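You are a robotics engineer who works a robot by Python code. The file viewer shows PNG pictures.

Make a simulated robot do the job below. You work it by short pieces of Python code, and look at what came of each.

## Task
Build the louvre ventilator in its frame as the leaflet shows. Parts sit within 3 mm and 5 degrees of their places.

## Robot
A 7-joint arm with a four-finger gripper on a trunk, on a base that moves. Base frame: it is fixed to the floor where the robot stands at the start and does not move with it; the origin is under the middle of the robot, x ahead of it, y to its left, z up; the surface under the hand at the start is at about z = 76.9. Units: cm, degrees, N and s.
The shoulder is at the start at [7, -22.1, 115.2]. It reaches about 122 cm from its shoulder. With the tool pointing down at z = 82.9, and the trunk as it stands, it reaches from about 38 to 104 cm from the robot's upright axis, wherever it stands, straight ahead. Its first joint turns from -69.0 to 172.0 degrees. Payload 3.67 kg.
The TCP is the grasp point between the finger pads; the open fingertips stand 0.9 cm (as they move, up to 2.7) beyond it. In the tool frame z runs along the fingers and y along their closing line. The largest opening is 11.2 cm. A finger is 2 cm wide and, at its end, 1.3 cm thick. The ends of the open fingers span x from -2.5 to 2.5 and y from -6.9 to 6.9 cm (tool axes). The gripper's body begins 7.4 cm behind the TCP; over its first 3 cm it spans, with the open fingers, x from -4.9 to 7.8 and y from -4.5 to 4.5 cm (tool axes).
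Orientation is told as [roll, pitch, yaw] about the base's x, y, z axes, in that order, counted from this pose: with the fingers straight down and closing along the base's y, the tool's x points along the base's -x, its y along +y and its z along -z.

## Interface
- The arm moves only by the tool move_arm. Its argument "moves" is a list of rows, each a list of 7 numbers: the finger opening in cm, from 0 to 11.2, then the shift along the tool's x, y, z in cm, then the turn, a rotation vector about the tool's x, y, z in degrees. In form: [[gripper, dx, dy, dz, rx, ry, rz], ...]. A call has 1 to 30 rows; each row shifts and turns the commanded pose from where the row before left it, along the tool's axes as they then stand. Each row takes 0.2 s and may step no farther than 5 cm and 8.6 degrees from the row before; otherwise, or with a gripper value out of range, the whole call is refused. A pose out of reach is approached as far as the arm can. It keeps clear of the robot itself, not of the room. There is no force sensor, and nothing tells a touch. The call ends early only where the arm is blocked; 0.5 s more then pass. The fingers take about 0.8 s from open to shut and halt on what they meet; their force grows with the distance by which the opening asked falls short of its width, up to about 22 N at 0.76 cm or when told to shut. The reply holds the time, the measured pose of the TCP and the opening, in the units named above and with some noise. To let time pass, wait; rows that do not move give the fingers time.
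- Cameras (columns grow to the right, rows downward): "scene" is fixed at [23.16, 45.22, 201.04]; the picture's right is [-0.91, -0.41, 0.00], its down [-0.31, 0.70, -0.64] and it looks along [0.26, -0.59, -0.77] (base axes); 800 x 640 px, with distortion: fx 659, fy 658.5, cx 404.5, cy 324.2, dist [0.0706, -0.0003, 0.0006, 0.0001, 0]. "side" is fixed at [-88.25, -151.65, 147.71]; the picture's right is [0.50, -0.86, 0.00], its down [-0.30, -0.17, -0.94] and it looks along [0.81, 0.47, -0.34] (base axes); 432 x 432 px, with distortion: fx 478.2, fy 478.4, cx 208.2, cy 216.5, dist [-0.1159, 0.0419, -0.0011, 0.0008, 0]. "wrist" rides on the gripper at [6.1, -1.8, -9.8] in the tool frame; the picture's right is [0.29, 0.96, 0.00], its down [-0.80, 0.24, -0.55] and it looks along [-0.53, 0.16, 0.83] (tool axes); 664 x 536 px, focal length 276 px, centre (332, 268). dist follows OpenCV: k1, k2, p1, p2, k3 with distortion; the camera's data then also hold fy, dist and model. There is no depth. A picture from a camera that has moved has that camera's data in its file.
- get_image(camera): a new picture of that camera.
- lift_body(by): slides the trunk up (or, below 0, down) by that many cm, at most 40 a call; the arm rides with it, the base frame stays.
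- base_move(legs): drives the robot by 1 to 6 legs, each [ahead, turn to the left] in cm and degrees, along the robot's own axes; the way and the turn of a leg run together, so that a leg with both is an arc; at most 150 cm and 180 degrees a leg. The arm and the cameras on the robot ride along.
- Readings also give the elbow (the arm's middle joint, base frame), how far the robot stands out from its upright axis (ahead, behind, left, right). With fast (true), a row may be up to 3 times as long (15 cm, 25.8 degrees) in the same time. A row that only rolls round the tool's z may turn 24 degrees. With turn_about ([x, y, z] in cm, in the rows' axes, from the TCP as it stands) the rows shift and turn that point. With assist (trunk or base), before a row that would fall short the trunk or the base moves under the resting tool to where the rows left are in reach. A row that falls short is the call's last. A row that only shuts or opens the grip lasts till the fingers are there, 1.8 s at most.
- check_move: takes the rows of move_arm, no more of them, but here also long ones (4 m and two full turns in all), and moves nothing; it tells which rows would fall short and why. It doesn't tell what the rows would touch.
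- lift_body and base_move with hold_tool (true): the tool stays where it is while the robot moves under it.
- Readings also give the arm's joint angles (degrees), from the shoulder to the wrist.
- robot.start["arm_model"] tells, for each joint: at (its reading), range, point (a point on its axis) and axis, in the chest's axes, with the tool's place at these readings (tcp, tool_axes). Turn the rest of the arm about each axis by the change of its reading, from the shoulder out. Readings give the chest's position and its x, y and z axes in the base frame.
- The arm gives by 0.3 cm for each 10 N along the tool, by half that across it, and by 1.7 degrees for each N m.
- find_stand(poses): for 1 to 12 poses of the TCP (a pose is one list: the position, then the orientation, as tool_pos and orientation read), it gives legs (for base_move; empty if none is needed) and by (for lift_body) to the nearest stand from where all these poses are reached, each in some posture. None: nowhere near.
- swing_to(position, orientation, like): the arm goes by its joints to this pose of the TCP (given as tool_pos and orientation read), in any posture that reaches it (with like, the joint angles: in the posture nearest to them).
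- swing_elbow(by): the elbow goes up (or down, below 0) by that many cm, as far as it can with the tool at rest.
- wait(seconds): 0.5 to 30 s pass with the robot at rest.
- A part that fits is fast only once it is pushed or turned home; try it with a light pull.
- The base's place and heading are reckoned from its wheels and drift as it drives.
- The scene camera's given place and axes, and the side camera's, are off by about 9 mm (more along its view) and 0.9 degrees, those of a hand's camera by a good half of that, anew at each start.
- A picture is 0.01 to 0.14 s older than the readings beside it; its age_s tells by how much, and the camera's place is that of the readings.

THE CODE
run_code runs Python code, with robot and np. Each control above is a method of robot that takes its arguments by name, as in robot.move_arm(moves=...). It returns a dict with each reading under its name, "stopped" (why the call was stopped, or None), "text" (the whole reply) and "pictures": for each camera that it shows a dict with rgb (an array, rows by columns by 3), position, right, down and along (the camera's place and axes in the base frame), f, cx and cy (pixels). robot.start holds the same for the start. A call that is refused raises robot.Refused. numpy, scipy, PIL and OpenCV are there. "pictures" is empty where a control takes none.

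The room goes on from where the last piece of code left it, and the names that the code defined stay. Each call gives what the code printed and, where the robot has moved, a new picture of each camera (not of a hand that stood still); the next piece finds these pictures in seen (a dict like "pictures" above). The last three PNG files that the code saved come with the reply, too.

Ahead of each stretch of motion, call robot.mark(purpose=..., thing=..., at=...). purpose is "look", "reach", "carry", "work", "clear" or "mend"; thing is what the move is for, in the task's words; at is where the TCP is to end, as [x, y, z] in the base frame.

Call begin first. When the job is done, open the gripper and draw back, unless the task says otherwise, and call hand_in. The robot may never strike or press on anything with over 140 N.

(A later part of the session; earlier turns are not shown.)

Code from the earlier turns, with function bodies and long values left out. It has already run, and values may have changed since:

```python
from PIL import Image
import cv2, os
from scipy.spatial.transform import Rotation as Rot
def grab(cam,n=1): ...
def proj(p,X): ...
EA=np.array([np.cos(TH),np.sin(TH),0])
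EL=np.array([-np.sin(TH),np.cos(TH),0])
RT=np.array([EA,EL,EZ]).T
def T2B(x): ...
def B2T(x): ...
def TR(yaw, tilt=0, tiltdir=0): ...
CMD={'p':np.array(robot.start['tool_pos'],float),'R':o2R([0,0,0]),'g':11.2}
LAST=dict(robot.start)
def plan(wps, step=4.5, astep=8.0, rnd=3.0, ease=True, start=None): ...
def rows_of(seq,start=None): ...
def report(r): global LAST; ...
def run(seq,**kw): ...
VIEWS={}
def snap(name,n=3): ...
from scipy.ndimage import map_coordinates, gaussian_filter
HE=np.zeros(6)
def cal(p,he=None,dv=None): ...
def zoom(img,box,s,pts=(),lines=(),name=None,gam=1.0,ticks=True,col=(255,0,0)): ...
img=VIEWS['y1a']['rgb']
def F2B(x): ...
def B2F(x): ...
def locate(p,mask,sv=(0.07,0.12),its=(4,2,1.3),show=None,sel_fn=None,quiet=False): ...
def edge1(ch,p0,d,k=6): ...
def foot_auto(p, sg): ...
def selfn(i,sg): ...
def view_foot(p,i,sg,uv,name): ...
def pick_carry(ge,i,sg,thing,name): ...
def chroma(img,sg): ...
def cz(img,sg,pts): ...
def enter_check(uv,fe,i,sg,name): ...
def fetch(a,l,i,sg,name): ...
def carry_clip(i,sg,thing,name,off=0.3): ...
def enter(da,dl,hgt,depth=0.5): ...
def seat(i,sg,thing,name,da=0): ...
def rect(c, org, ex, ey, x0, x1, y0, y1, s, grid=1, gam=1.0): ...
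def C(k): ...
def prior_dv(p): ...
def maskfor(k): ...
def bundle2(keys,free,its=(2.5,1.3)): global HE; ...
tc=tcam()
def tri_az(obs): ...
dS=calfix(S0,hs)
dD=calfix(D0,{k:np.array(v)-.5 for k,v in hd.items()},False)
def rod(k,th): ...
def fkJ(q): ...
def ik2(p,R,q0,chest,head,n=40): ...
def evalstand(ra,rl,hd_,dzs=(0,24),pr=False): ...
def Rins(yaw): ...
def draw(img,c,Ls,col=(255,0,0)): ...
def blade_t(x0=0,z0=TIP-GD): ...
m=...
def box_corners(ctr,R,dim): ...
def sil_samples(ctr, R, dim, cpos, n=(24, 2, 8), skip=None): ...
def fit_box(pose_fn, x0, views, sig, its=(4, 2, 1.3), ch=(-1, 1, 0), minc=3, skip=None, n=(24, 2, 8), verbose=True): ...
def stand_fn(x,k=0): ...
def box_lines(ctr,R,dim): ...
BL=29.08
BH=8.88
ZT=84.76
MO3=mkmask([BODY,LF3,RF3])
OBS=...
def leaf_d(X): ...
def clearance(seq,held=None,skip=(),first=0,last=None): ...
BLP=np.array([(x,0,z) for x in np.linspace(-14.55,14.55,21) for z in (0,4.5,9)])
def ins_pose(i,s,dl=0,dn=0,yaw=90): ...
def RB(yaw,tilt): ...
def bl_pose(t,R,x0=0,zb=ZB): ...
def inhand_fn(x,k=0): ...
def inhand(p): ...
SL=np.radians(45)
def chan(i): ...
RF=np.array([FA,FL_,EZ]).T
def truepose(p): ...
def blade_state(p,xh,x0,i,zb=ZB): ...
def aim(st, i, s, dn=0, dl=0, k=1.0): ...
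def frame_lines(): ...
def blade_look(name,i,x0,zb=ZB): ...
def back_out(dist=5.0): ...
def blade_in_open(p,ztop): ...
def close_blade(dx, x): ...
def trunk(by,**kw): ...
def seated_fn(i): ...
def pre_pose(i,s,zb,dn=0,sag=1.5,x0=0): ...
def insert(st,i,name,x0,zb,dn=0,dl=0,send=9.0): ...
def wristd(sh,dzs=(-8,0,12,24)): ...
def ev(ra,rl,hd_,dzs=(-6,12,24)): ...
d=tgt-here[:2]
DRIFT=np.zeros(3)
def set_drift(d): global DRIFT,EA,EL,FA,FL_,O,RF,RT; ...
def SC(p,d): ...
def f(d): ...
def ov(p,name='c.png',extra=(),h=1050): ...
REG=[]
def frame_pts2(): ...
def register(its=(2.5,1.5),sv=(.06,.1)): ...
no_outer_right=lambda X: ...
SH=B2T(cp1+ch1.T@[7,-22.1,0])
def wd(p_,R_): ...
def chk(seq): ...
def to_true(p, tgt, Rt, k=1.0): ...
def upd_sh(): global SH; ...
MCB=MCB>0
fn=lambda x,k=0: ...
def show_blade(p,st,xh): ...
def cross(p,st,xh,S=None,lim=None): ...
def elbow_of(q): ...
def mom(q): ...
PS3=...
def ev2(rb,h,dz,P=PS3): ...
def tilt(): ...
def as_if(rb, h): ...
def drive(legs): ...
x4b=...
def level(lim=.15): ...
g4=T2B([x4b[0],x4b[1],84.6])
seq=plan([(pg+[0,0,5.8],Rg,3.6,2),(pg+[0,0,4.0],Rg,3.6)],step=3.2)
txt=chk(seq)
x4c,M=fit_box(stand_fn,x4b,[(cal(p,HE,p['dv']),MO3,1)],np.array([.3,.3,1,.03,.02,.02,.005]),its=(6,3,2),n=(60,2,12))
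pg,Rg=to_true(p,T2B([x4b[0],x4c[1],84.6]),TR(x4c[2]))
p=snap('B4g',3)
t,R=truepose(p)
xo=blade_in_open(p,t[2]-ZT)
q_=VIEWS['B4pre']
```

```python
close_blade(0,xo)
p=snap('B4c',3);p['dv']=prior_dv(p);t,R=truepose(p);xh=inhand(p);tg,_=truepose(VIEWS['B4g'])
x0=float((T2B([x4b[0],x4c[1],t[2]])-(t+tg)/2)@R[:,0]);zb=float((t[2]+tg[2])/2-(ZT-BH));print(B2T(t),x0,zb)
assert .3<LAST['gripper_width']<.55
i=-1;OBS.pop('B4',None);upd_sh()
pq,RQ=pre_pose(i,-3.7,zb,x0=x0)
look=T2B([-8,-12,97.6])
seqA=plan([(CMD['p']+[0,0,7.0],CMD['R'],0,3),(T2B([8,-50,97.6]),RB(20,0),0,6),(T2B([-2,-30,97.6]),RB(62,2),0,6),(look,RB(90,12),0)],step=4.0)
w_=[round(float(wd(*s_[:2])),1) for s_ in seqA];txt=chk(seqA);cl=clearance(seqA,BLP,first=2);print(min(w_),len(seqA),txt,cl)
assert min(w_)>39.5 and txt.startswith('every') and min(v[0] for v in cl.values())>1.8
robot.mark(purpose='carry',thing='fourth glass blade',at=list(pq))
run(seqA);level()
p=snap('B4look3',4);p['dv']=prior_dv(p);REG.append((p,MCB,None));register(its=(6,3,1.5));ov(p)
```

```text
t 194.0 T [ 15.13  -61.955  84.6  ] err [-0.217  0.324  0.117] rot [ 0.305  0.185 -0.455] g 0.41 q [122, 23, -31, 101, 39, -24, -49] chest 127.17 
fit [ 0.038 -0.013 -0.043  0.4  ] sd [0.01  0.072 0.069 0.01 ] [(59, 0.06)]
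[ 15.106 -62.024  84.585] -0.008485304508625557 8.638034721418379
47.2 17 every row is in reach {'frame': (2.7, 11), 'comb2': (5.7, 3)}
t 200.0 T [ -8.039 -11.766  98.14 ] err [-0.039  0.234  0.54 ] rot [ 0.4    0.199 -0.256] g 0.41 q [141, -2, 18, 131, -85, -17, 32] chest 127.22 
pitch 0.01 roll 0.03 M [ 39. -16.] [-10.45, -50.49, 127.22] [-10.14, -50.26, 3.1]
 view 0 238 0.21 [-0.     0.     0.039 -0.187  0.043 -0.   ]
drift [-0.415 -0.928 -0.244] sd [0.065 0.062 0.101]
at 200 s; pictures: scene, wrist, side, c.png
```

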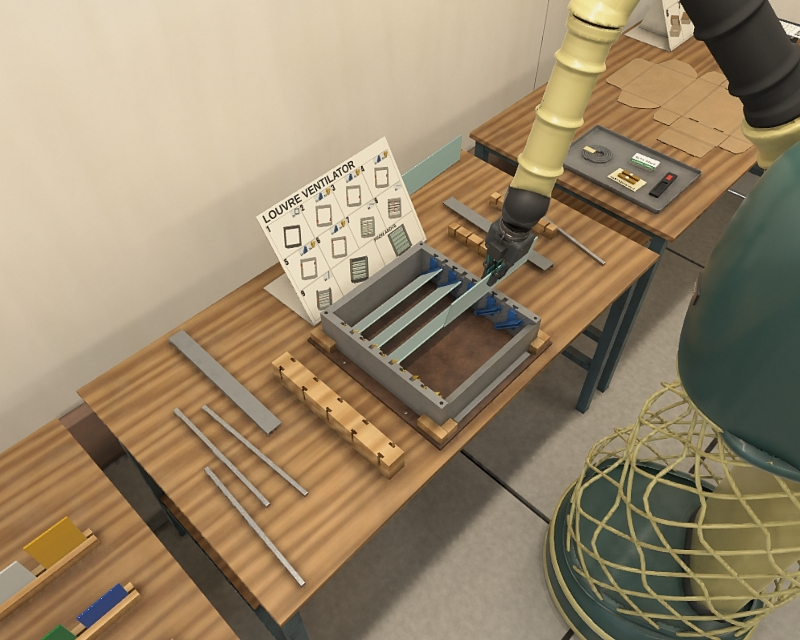

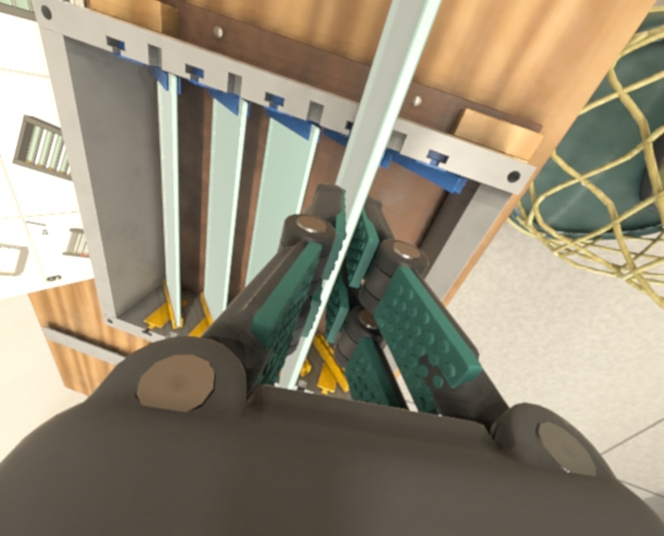

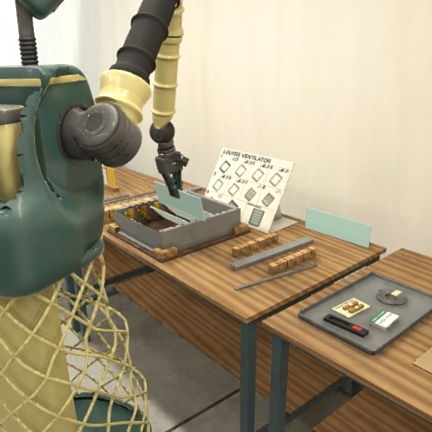

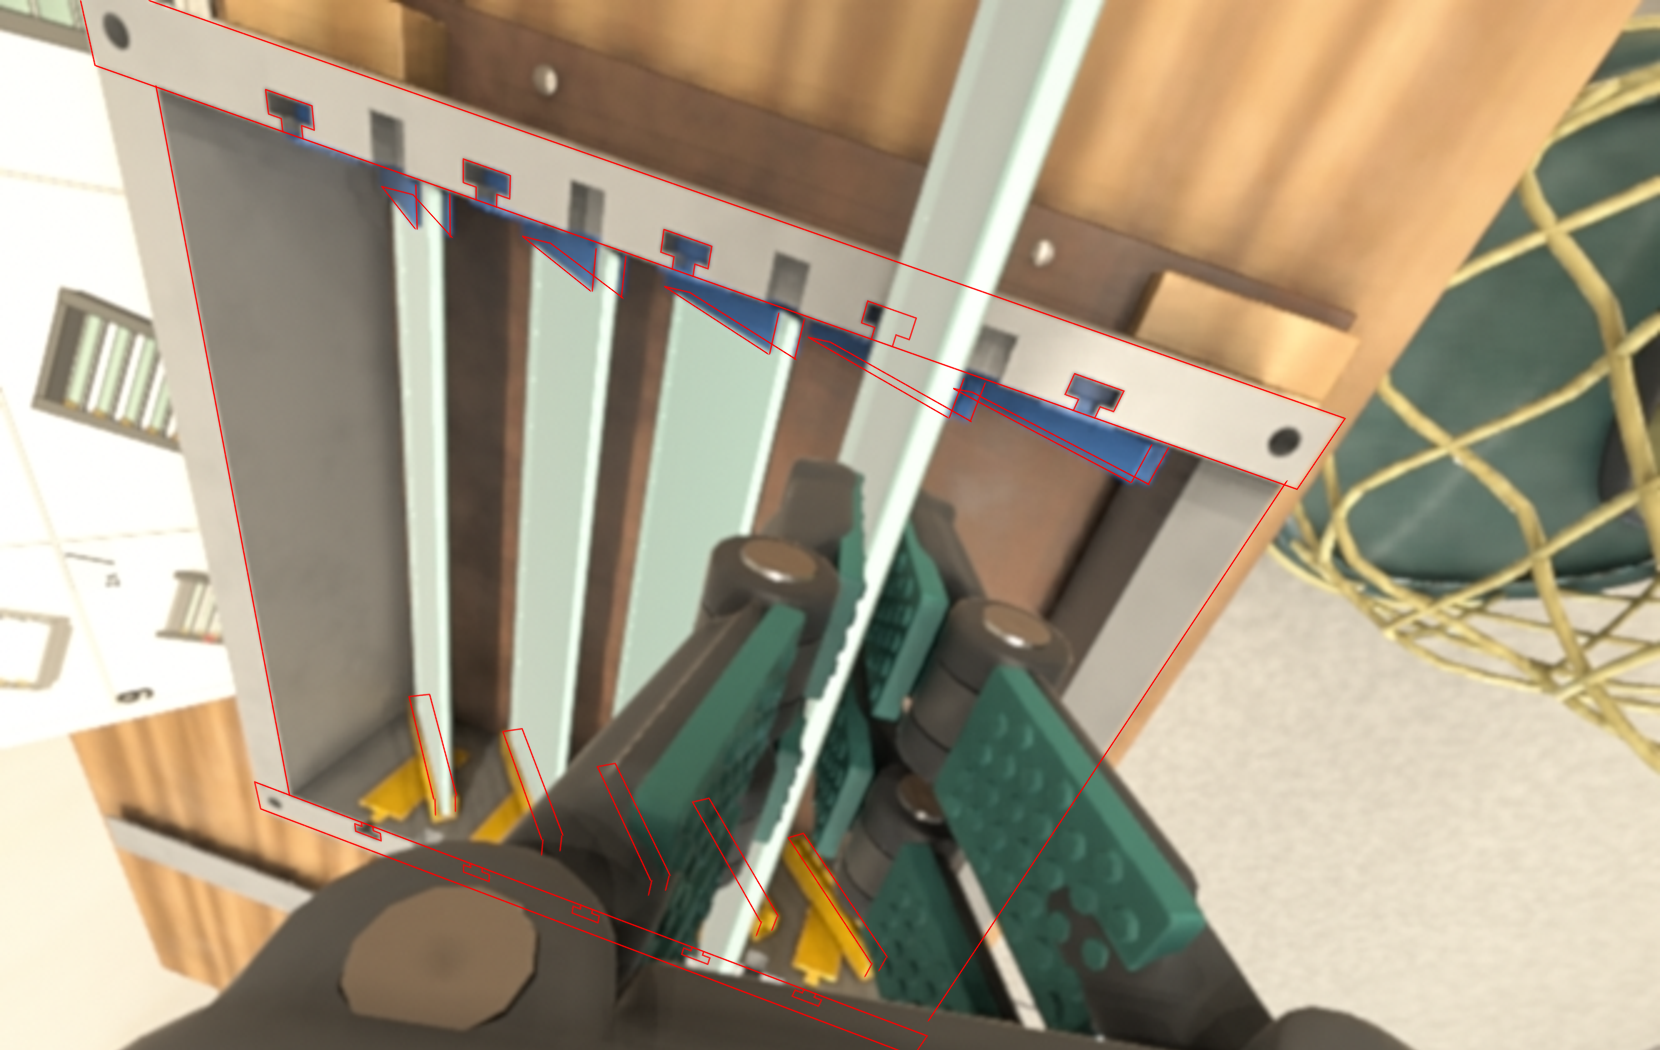

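```python
def hand_check(p):
    t,R=truepose(p);xh=inhand(p)
    fn=lambda x,k=0:(t+R@[x[0],xh[0]+x[2],x[1]-BH/2],R@Rot.from_euler('xz',[xh[1]-.3,xh[2]],degrees=True).as_matrix(),np.array([BL,.4,BH]))
    return fit_box(fn,[x0,zb,0],[(SC(grab('scene',8),dS),None,1),(SC(grab('side',8),dD),None,.5)],np.array([.3,.3,.05]),its=(3,2,1.3))[0]
hand_check(p)
pp,RR=pre_pose(i,-5.8,zb,.9,x0=x0);pq,RQ=pre_pose(i,-3.7,zb,x0=x0)
pp,RR=to_true(p,pp,RR,.7);pq,RQ=to_true(p,pq,RQ,.7)
seqB=plan([(T2B([-15.5,-2.5,96]),RB(90,38),0,3),(pp,RR,0,1.5),(pq,RQ,0)])
w_=[round(float(wd(*s_[:2])),1) for s_ in seqB];txt=chk(seqB);print(w_,txt,clearance(seqB,BLP));assert min(w_)>39.5 and txt.startswith('every')
run(seqB)
p,xh,st=blade_look('B4p',i,x0,zb);S=show_blade(p,st,xh);cross(p,st,xh,S);t_,R_=locate(dict(p),MCB);print(p['dv'])
```

```text
fit [ 0.053  0.012 -0.029  0.4  ] sd [0.01  0.073 0.076 0.01 ] [(59, 0.13)]
fit [-0.017  8.44   0.005] sd [0.118 0.089 0.03 ] [(41, 0.14), (51, 0.46)]
[47.3, 46.3, 46.3, 47.0, 48.2, 49.1] every row is in reach {'frame': (0.0, 5)}
t 202.4 T [-17.509  -0.414  92.56 ] err [0.115 0.103 0.37 ] rot [ 0.234  0.24  -0.268] g 0.41 q [123, -16, 40, 130, -116, -70, 81] chest 127.15 
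fit [-0.023 -1.196 -0.007  0.4  ] sd [0.01  0.072 0.071 0.01 ] [(59, 0.06)]
  corner s -3.62 n 0.06 l 14.52  corner s -3.61 n 0.04 l -14.56  rot needed [-0.053 -0.059  0.007]
scene says ds dn dl: fit [-0.028  0.002 -0.244] sd [0.091 0.035 0.066] [(88, 0.14)]
locate n 120 med 0.18 dv [-0.101 -0.024 -0.064 -0.063  0.044 -0.082] true-cmd [0.202 0.089 0.326] [ 0.124  0.249 -0.342]
[-0.121 -0.019 -0.059  0.004 -0.003  0.019]
at 202 s; pictures: scene, wrist, side, a.png, c.png
```

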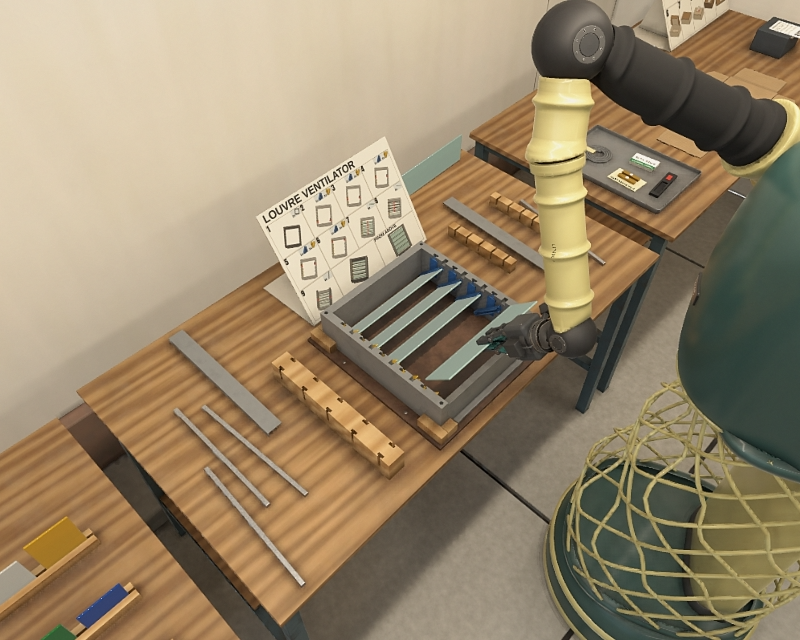

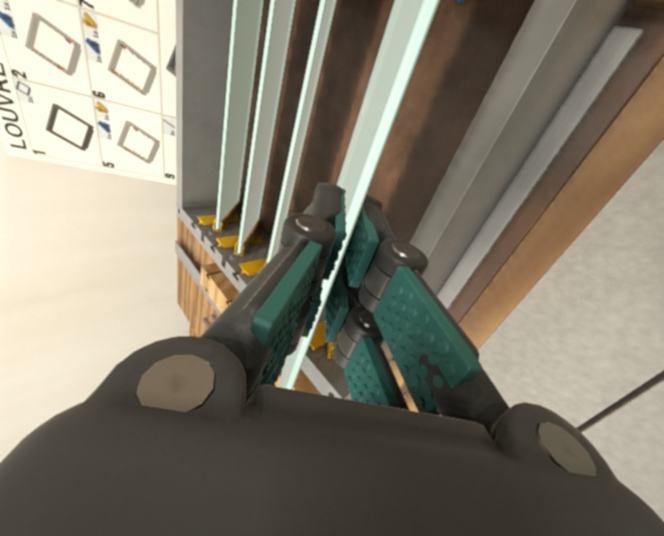

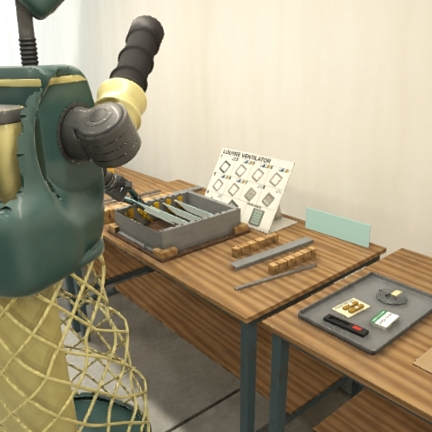

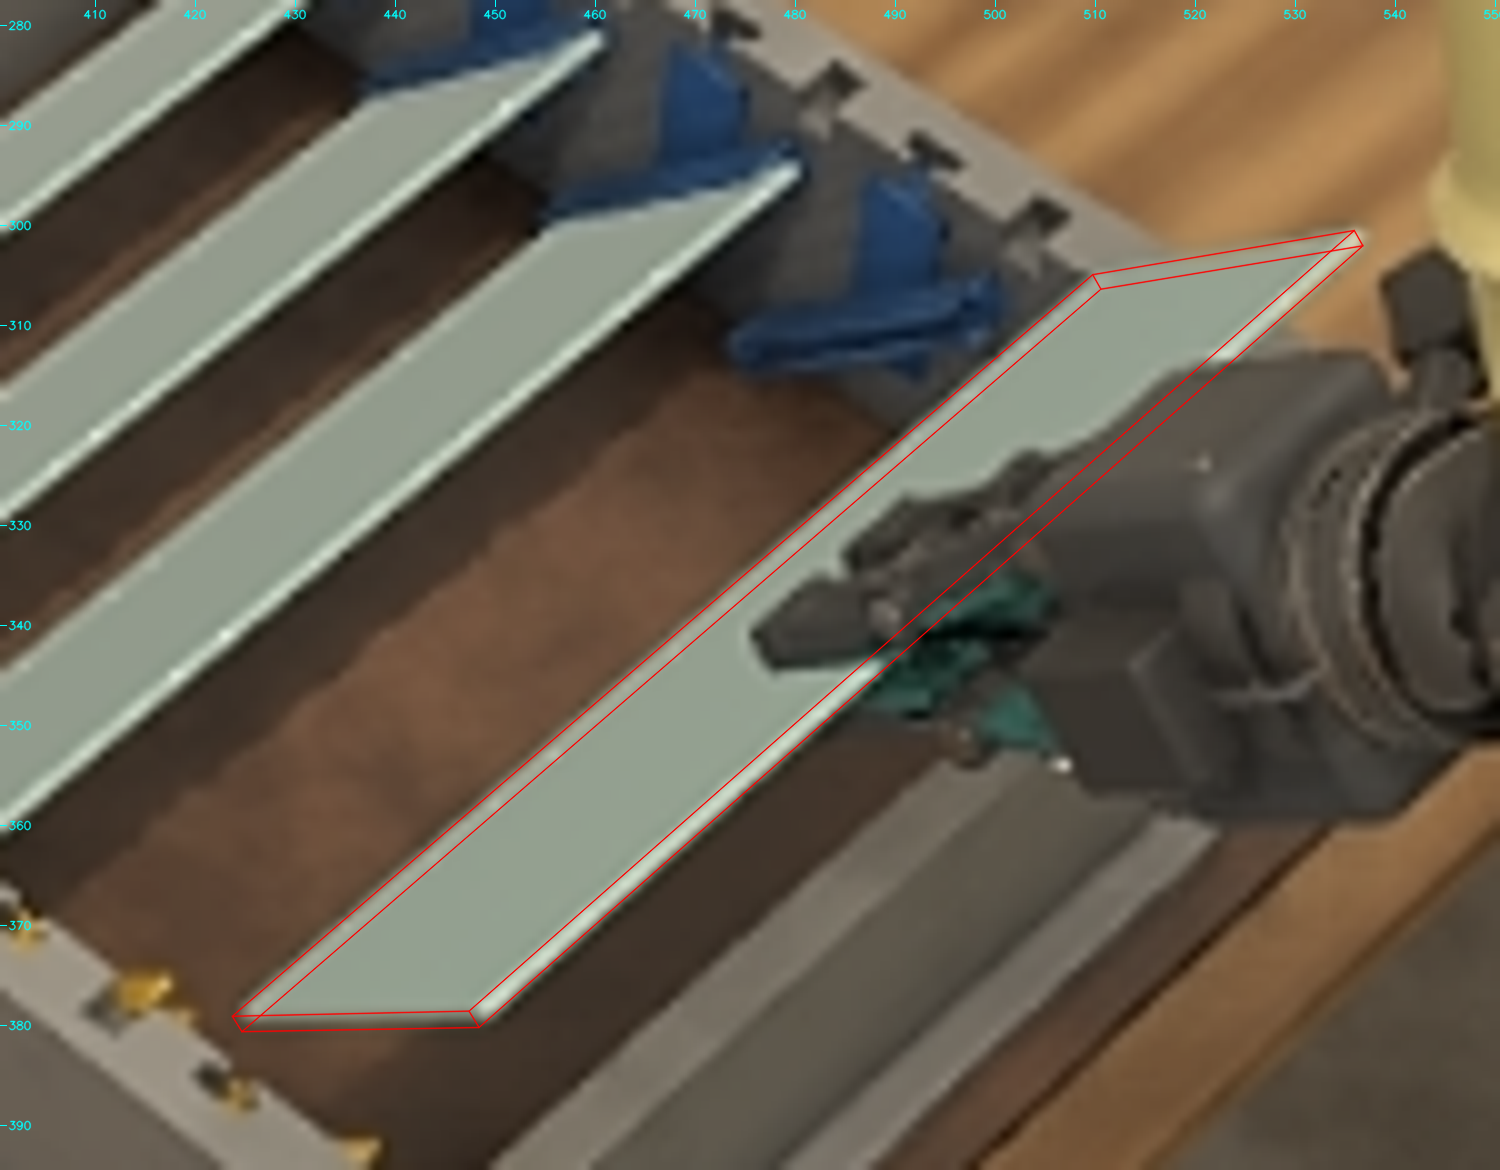

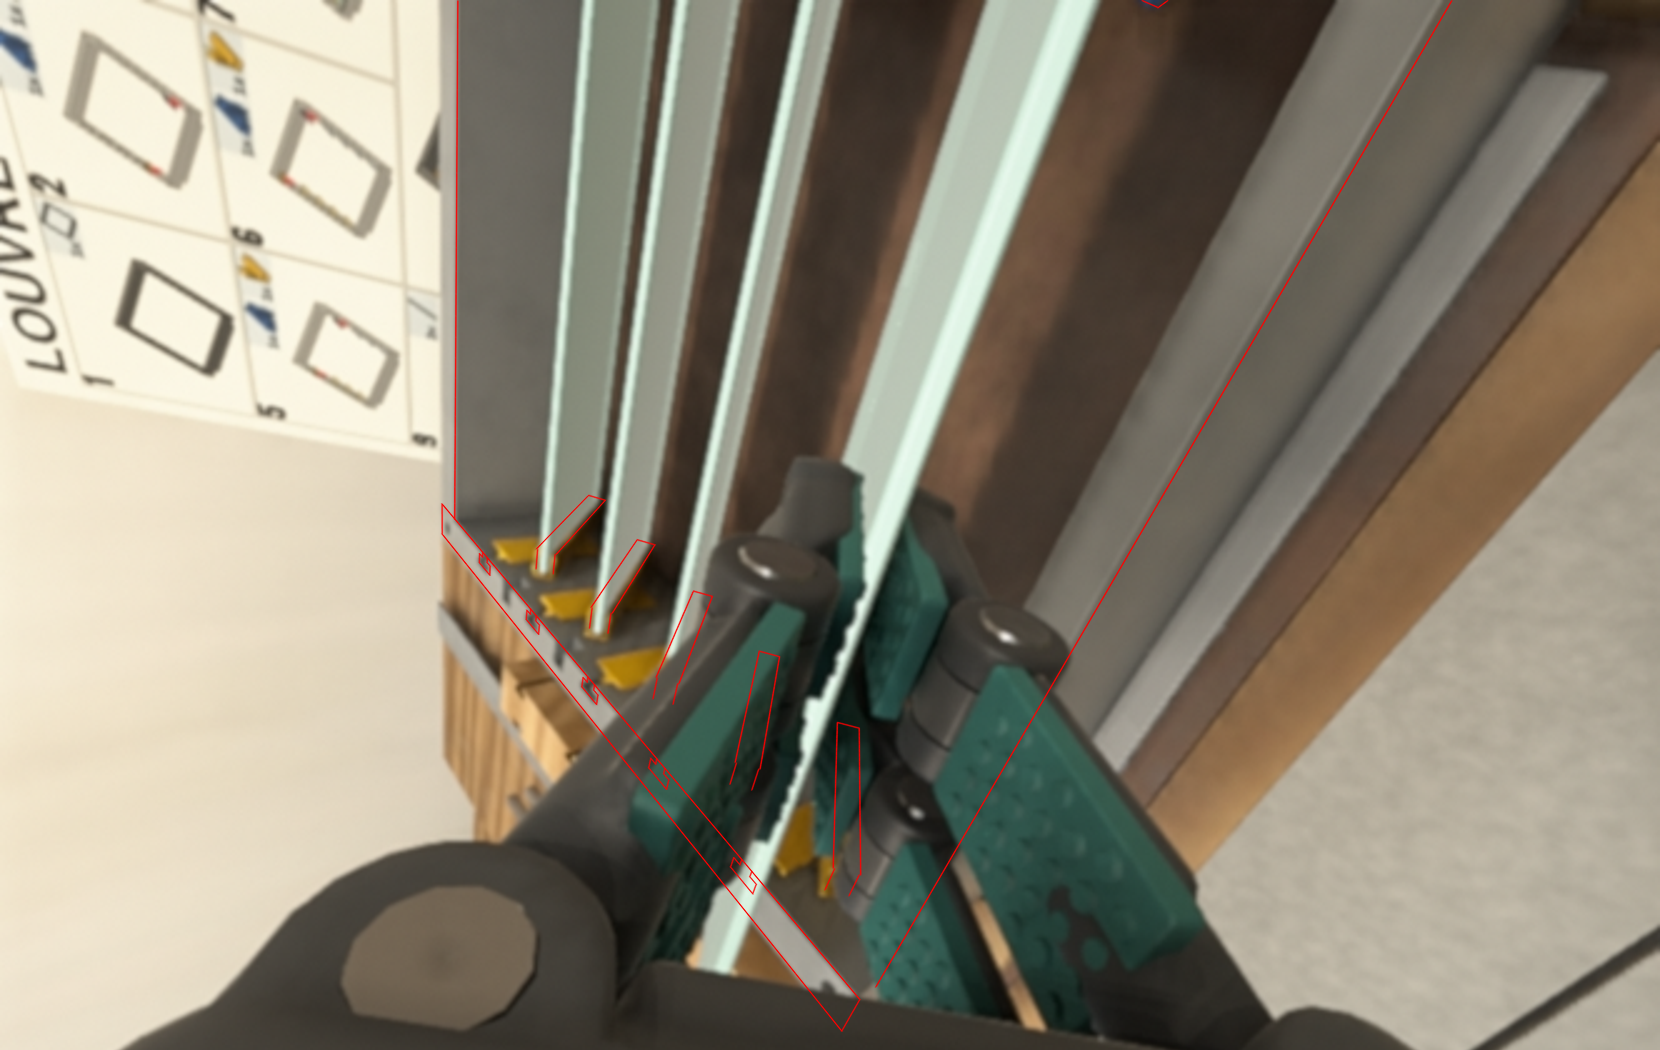

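```python
S=grab('scene',24)
def cross2(p,st,xh,S,ch=(-1,1,0)):
    t,R,b=st[:3];Rh=Rot.from_euler('xz',[xh[1]-0.3,xh[2]],degrees=True).as_matrix();m,d=chan(0);n=np.array([np.sin(SL),0,np.cos(SL)])
    c0=t+R@(b-Rh@[0,0,BH/2])
    fn=lambda x,k=0:(c0+RF@(d*x[0]+n*x[1]+np.array([0,x[2],0])),R@Rh,np.array([BL+x[3],.4+x[4],BH]))
    return fit_box(fn,[0,0,0,0,0],[(SC(S,dS),None,1)],np.array([.08,.2,.3,.2,.1]),its=(2.5,1.5),n=(40,2,24),ch=ch)[0]
for ch in ((-1,1,0),(0,.5,.5),(-.5,.75,.25)): cross2(p,st,xh,S,ch)
for nm in ('B4look','B4look2'):
    q_=VIEWS[nm];q2=dict(q_);t_,R_=locate(q2,MO3,sv=(.15,.12),its=(4,2,1.3))
    print(prior_dv(q_));fit_box(stand_fn,x4b,[(cal(q2,HE,q2['dv']),MO3,1)],np.array([1,1,1,.05,.02,.02,.005]),its=(7,4,2,1.3),n=(40,2,20))
print(B2T(truepose(VIEWS['B4g'])[0]),B2T(truepose(VIEWS['B4c'])[0]))
```

```text
fit [-0.005 -0.009 -0.213 -0.205  0.052] sd [0.078 0.032 0.061 0.069 0.024] [(112, 0.08)]
fit [-0.     0.001 -0.205 -0.284 -0.009] sd [0.078 0.031 0.061 0.066 0.023] [(118, 0.05)]
fit [-0.001  0.003 -0.208 -0.25  -0.008] sd [0.078 0.031 0.061 0.067 0.023] [(114, 0.05)]
locate n 45 med 0.15 dv [-0.031  0.118 -0.057 -0.025  0.049  0.036] true-cmd [-0.468  0.044  0.362] [ 0.228 -0.018 -0.126]
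[-0.017  0.021 -0.093  0.003  0.01   0.017]
fit [ 14.761 -62.268   0.083  84.82   29.08    8.896   0.406] sd [0.012 0.016 0.075 0.048 0.02  0.02  0.005] [(56, 0.09)]
locate n 56 med 0.14 dv [ 0.044  0.016  0.018 -0.03   0.007 -0.04 ] true-cmd [-0.009  0.12   0.141] [ 0.265  0.32  -0.244]
[ 0.026 -0.043 -0.052 -0.    -0.01  -0.025]
fit [ 15.098 -62.044   0.438  84.81   29.08    8.894   0.405] sd [0.015 0.018 0.085 0.048 0.02  0.02  0.005] [(53, 0.06)]
[ 15.097 -61.977  84.451] [ 15.046 -62.09   84.585]
at 202 s; pictures: none, as the robot has not moved
```

```python
robot.mark(purpose='carry',thing='fourth glass blade',at=list(aim(st,i,8.7)[0]))
p,xh,st3=insert(st,i,'B4',x0,zb,0,.1,send=8.9)
S=show_blade(p,st3,xh)
fit_box(seated_fn(i),[8.7,0,0],[(SC(S,dS),None,1)],np.array([.4,.1,.03]),its=(2.5,1.5),n=(40,2,2));
```

```text
t 204.2 T [-13.565  -0.093  88.77 ] err [0.202 0.279 0.52 ] rot [ 0.285  0.399 -0.175] g 0.41 q [114, -10, 38, 126, -122, -75, 77] chest 127.3 
fit [-0.02  -1.168 -0.016  0.4  ] sd [0.01  0.072 0.069 0.01 ] [(59, 0.04)]
  corner s 1.81 n 0.05 l 14.78  corner s 1.86 n 0.04 l -14.30  rot needed [-0.079 -0.15  -0.046]
t 205.7 T [-8.797 -0.01  83.9  ] err [0.02  0.337 0.6  ] rot [ 0.185  0.399 -0.076] g 0.41 q [110, -9, 32, 120, -127, -72, 75] chest 127.36 
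fit [ 0.007 -0.846 -0.012  0.4  ] sd [0.01  0.072 0.068 0.01 ] [(59, 0.03)]
  corner s 8.58 n 0.04 l 14.79  corner s 8.62 n 0.07 l -14.29  rot needed [-0.013  0.218 -0.099]
fit [ 8.822 -0.     0.009] sd [0.097 0.1   0.029] [(61, 0.16)]
at 206 s; pictures: scene, wrist, side, a.png, c.png
```

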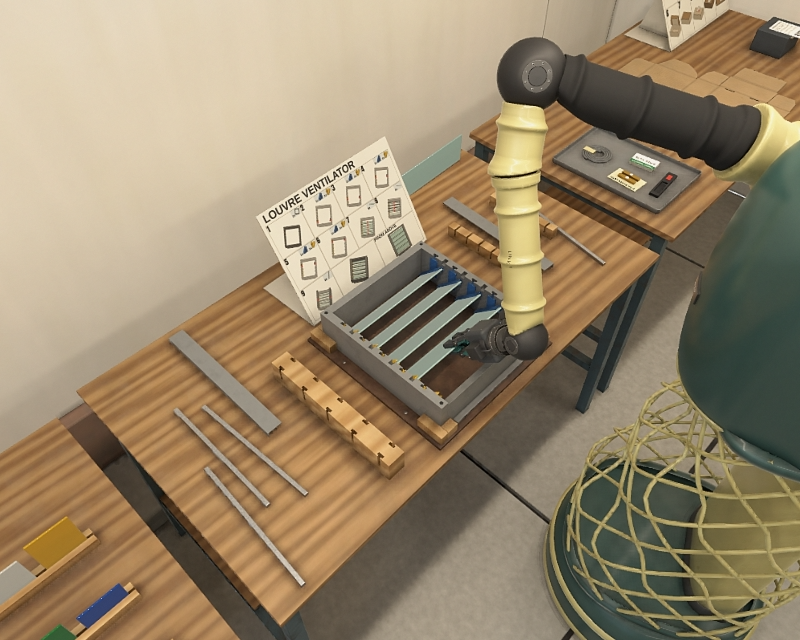

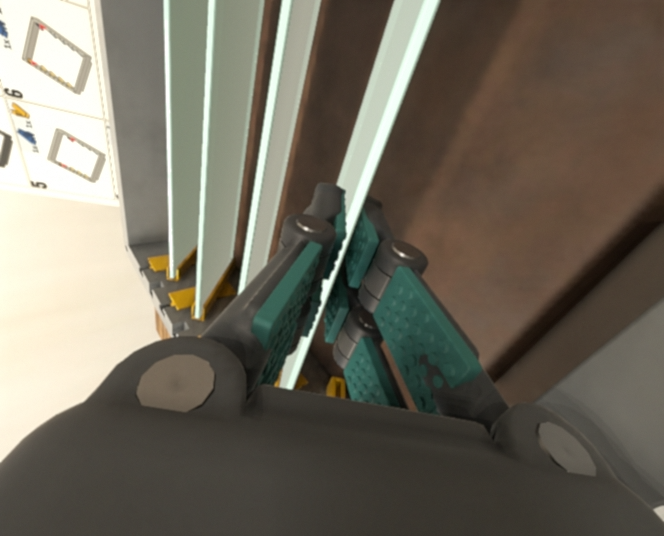

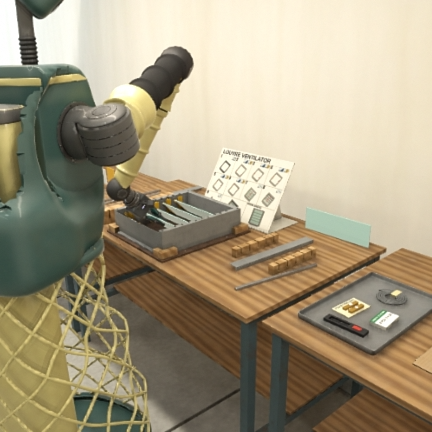

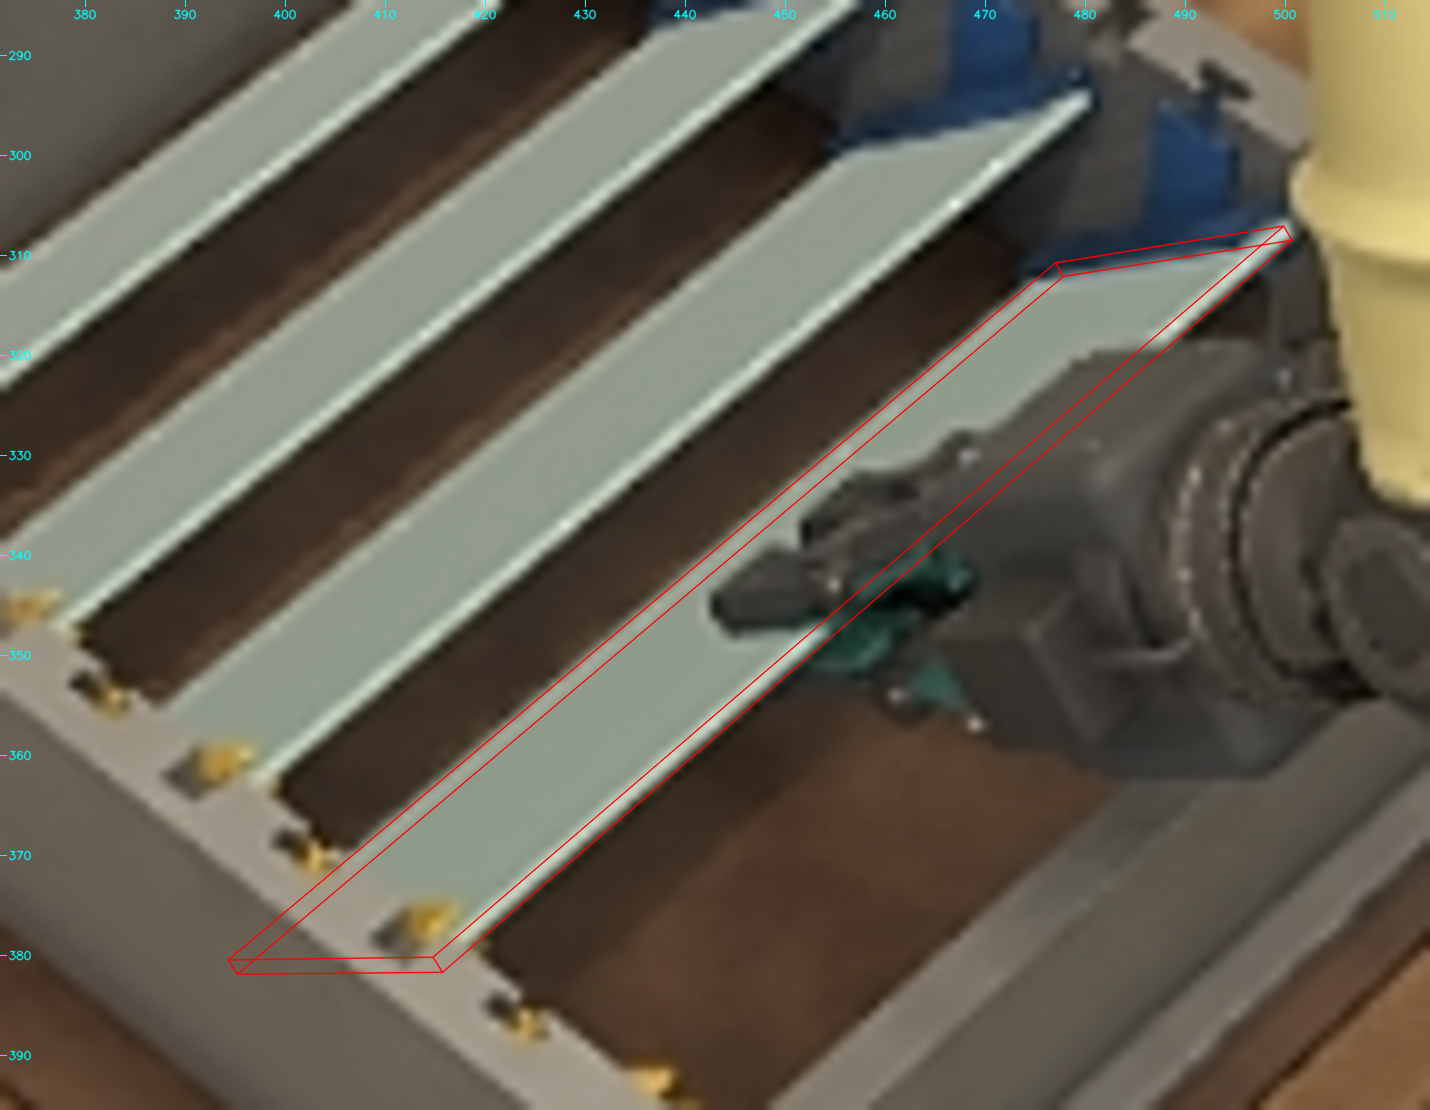

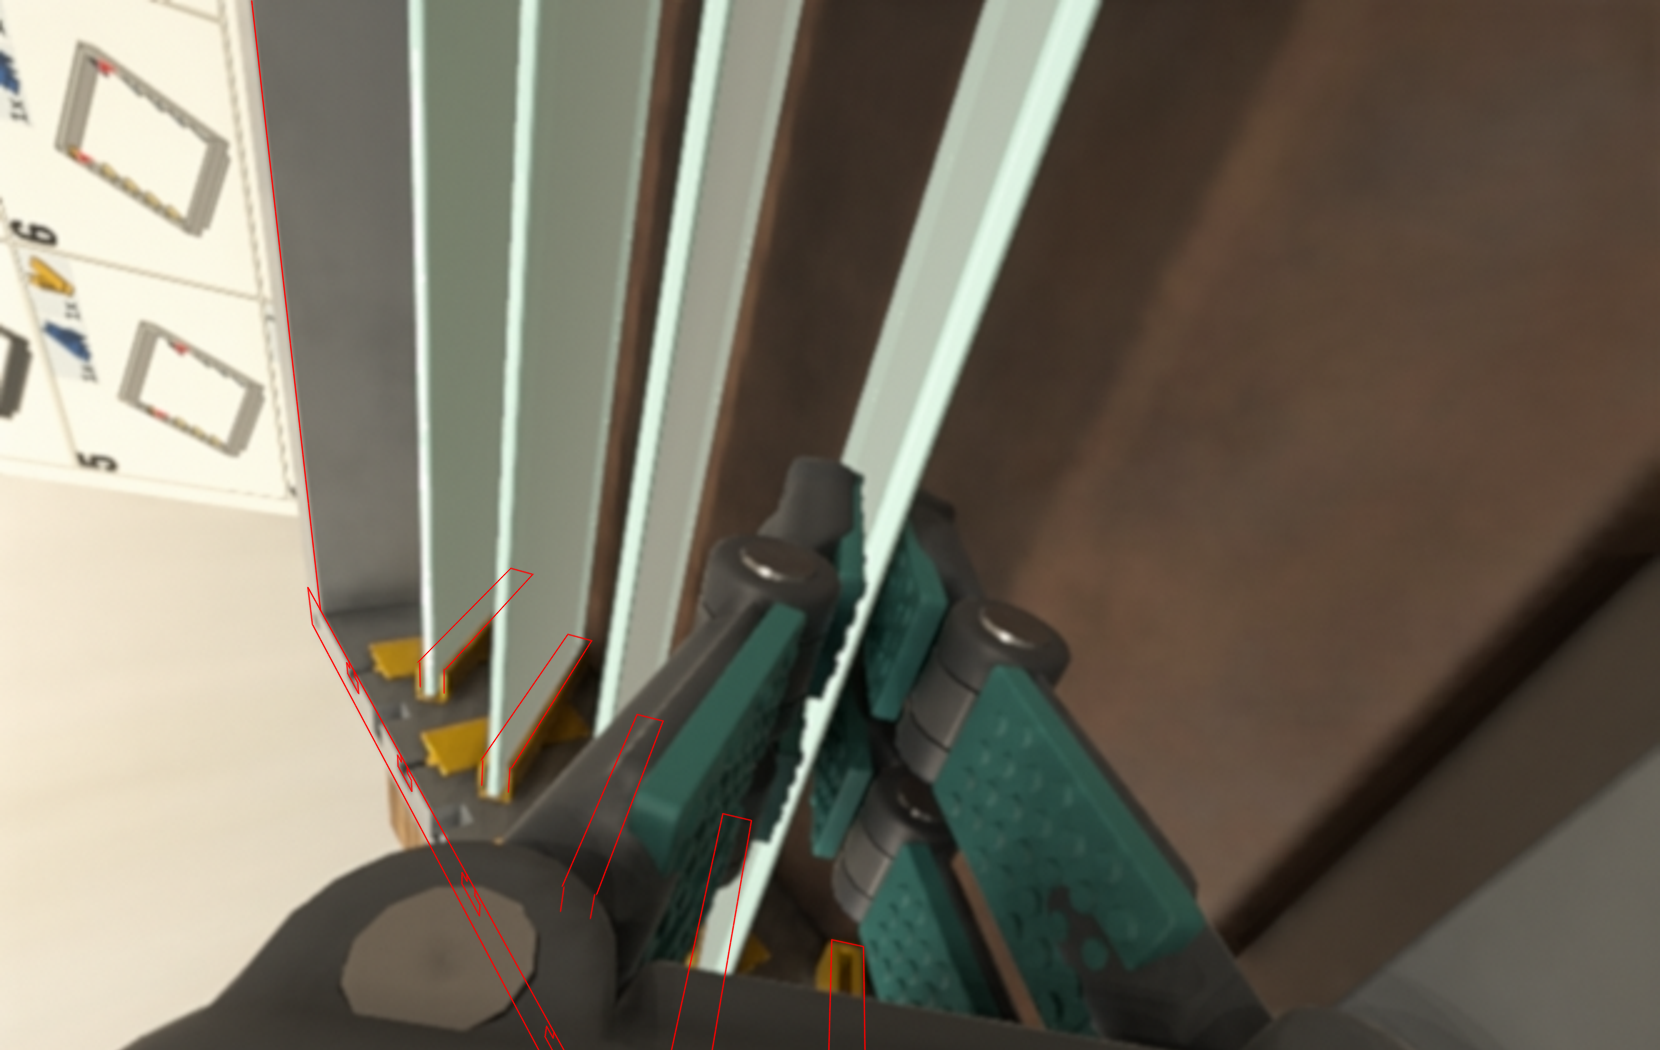

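```python
def tool_plane(p,x,y0,y1,z0,z1,s=90):
    ys=np.arange(y0,y1,1/s);zs=np.arange(z0,z1,1/s);Y,Z=np.meshgrid(ys,zs)
    uv=proj(tc,np.stack([np.full_like(Y,x),Y,Z],-1).reshape(-1,3)).reshape(*Y.shape,2).astype(np.float32)
    im=cv2.remap(p['rgb'],uv[...,0],uv[...,1],cv2.INTER_CUBIC);im=(255*(im/255.)**.6).astype(np.uint8);o=im.copy()
    for y in np.arange(np.ceil(y0),y1): cv2.line(o,(int((y-y0)*s),0),(int((y-y0)*s),9999),(255,255,255),1);cv2.putText(im,'%d'%y,(int((y-y0)*s)+2,14),0,.5,(255,0,0),1)
    for z in np.arange(np.ceil(z0),z1): cv2.line(o,(0,int((z-z0)*s)),(9999,int((z-z0)*s)),(255,255,255),1);cv2.putText(im,'%d'%z,(2,int((z-z0)*s)-2),0,.5,(255,0,0),1)
    return cv2.addWeighted(im,.75,o,.25,0)
Image.fromarray(np.hstack([tool_plane(VIEWS['B4c'],2.5,-4,4,-5,4),tool_plane(VIEWS['B4g'],2.5,-5,5,-5,4)])).save('a.png')
q_=VIEWS['B4look3'];c=cal(q_,HE,q_['dv'])
sill=[F2B(np.array([(-18.85,15,-.85),(-18.85,-14.97,-.85),(-16.85,-14.97,-2.85),(-16.85,15,-2.85)])),F2B(np.array([(-16.85,-14.97,-2.85),(-16.85,-14.97,-9)]))]
zoom(q_['rgb'],(400,130,560,320),6,(),[proj(c,l) for l in sill+frame_lines()],name='b.png')
q_=VIEWS['B4p'];c=cal(q_,HE,q_['dv'])
zoom(q_['rgb'],(400,0,664,300),4,(),[proj(c,F2B(np.c_[np.full(20,a_),np.linspace(-15,15,20),np.full(20,z_)])) for a_,z_ in ((-18.85,-.85),(-16.85,-2.85))],name='c.png');
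```

```text
at 206 s; pictures: a.png, b.png, c.png
```

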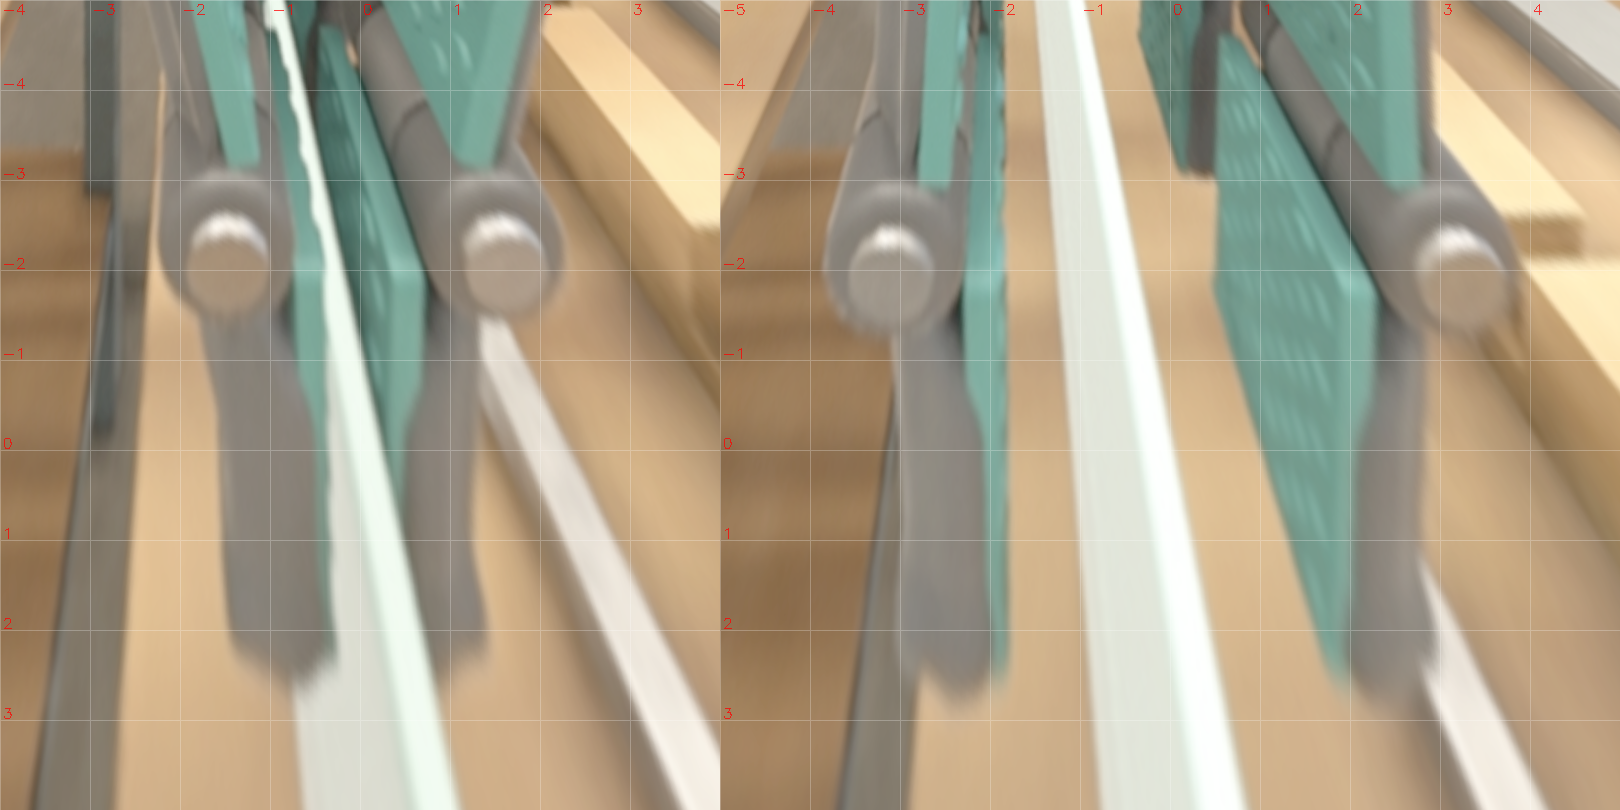

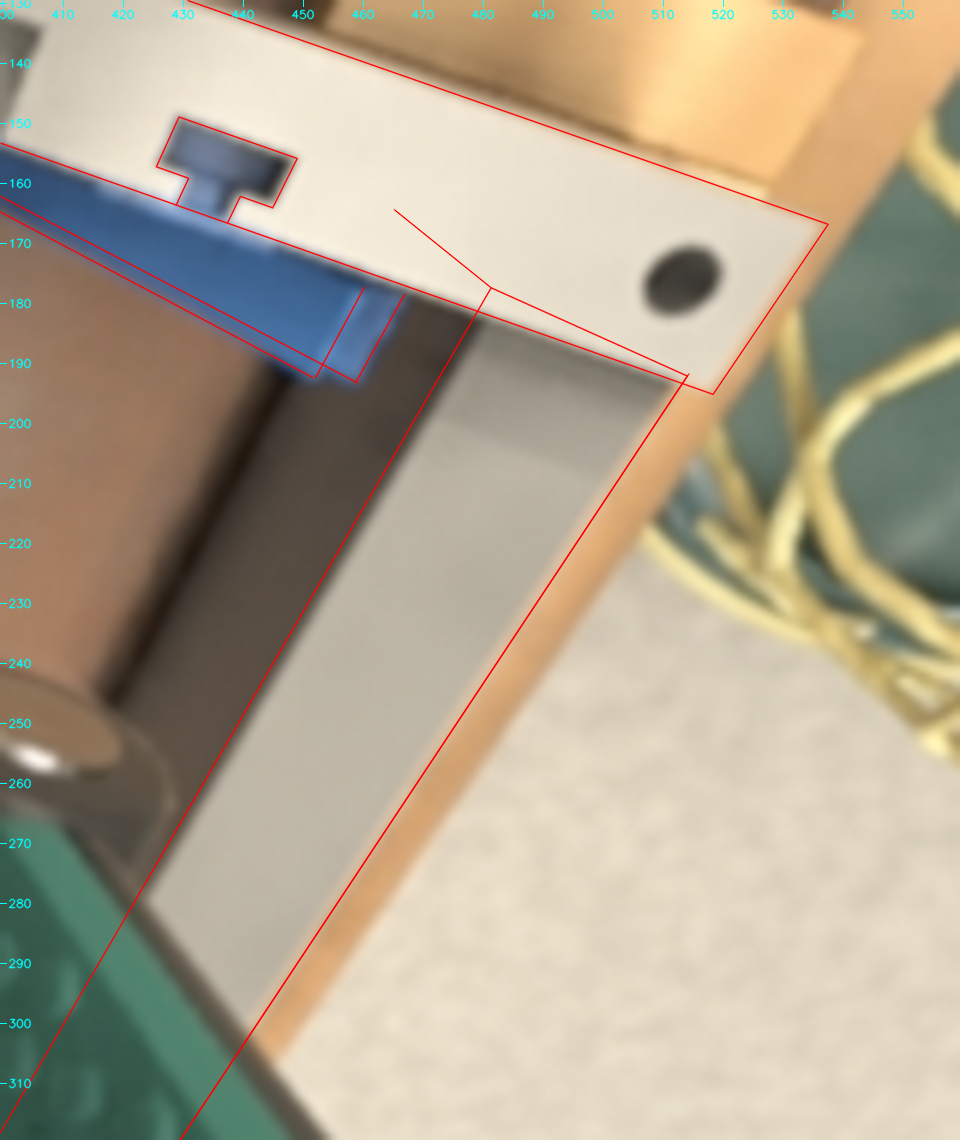

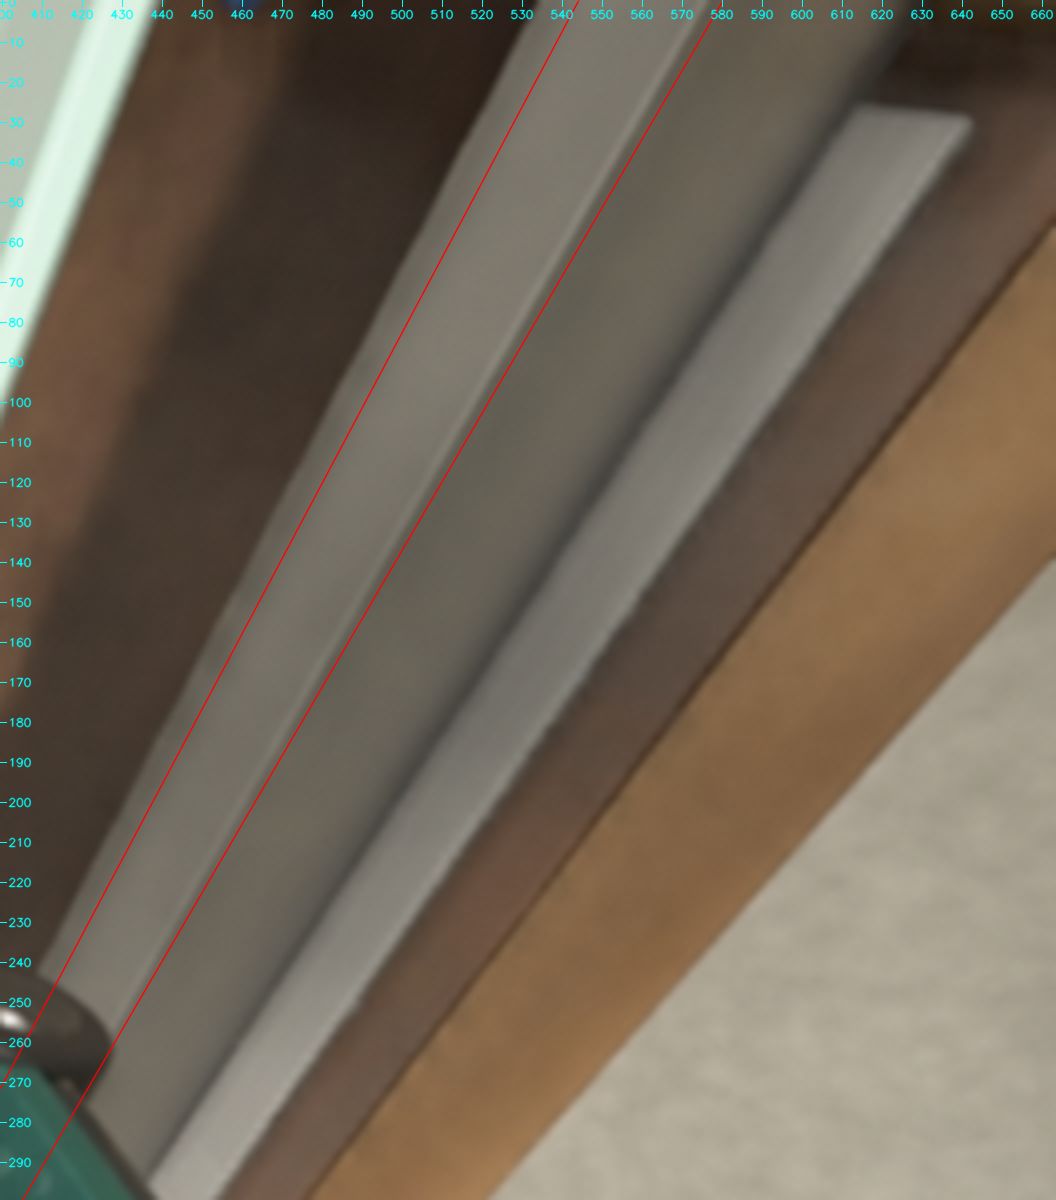

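```python
import matplotlib
def sill_profile(q_,mask,ls,amin=-21.5,amax=-14):
    c=cal(q_,HE,q_['dv']);cp=B2F(c['position']);aa=np.arange(amin,amax,.02)
    X=np.stack(np.broadcast_arrays(aa[None,:],np.array(ls)[:,None],-1.5),-1);uv=proj(c,F2B(X.reshape(-1,3))).reshape(len(ls),-1,2)
    ok=(uv[...,0]>2)&(uv[...,0]<661)&(uv[...,1]>2)&(uv[...,1]<533)
    ok[ok]=~mask[uv[ok][:,1].round().astype(int),uv[ok][:,0].round().astype(int)]
    v=np.stack([map_coordinates(q_['rgb'][...,k].astype(float),[uv[...,1],uv[...,0]],order=1) for k in range(3)],-1)
    pr=(v*ok[...,None]).sum(0)/np.maximum(ok.sum(0),1)[:,None];return cp,aa,pr,ok.sum(0)
img=np.full((900,1500,3),255,np.uint8);f2=lambda a,z:(int((a+22)*150),int((1.2-z)*150))
cols=[(255,0,0),(0,150,0),(0,0,255),(200,120,0),(150,0,150),(0,150,150),(90,90,90)]
keep=DRIFT.copy()
for k,(nm,mk,dr) in enumerate((('B4look3',MCB,keep),('B4p',MCB,keep),('B4r',MCB,keep),('B5p',MCB,[-.368,-.968,-.343]),('level',MO3,[-.368,-.968,-.343]),('pre_drive',MO3,[0,0,0]),('B5r',MCB,[-.368,-.968,-.343]))):
    set_drift(dr);cp,aa,pr,n_=sill_profile(VIEWS[nm],mk,np.arange(-12.5,12,.25))
    g=np.linalg.norm(pr[6:]-pr[:-6],axis=1)*(n_[6:]>8)*(n_[:-6]>8);ac=aa[3:-3]
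    pk=[j for j in range(8,len(g)-8) if g[j]==g[j-8:j+9].max() and g[j]>6]
    print(nm,np.round(cp,1),[(round(ac[j],2),int(g[j])) for j in pk])
    for j in pk:
        d=np.array([ac[j]-cp[0],-1.5-cp[2]]);d/=np.linalg.norm(d);A=np.array([ac[j],-1.5])
        cv2.line(img,f2(*(A-d*4)),f2(*(A+d*4)),cols[k],1,cv2.LINE_AA)
set_drift(keep)
for a in range(-22,-12): cv2.line(img,f2(a,2),f2(a,-6),(225,225,225),1);cv2.putText(img,str(a),(f2(a,0)[0]+2,14),0,.5,(0,0,0),1)
for z in range(-5,2): cv2.line(img,f2(-22,z),f2(-12,z),(225,225,225),1);cv2.putText(img,str(z),(2,f2(0,z)[1]-2),0,.5,(0,0,0),1)
m,d=chan(-2);n=np.array([.7071,0,.7071])
for o in (.2,-.2,-1.5): cv2.line(img,f2(*(m-d*7+n*o)[[0,2]]),f2(*(m+d*4+n*o)[[0,2]]),(0,0,0),2,cv2.LINE_AA)
Image.fromarray(img).save('a.png')
```

```text
Traceback (most recent call last):
  File "code103", line 1, in <module>
    import matplotlib
ModuleNotFoundError: No module named 'matplotlib'
at 206 s; pictures: none, as the robot has not moved
```

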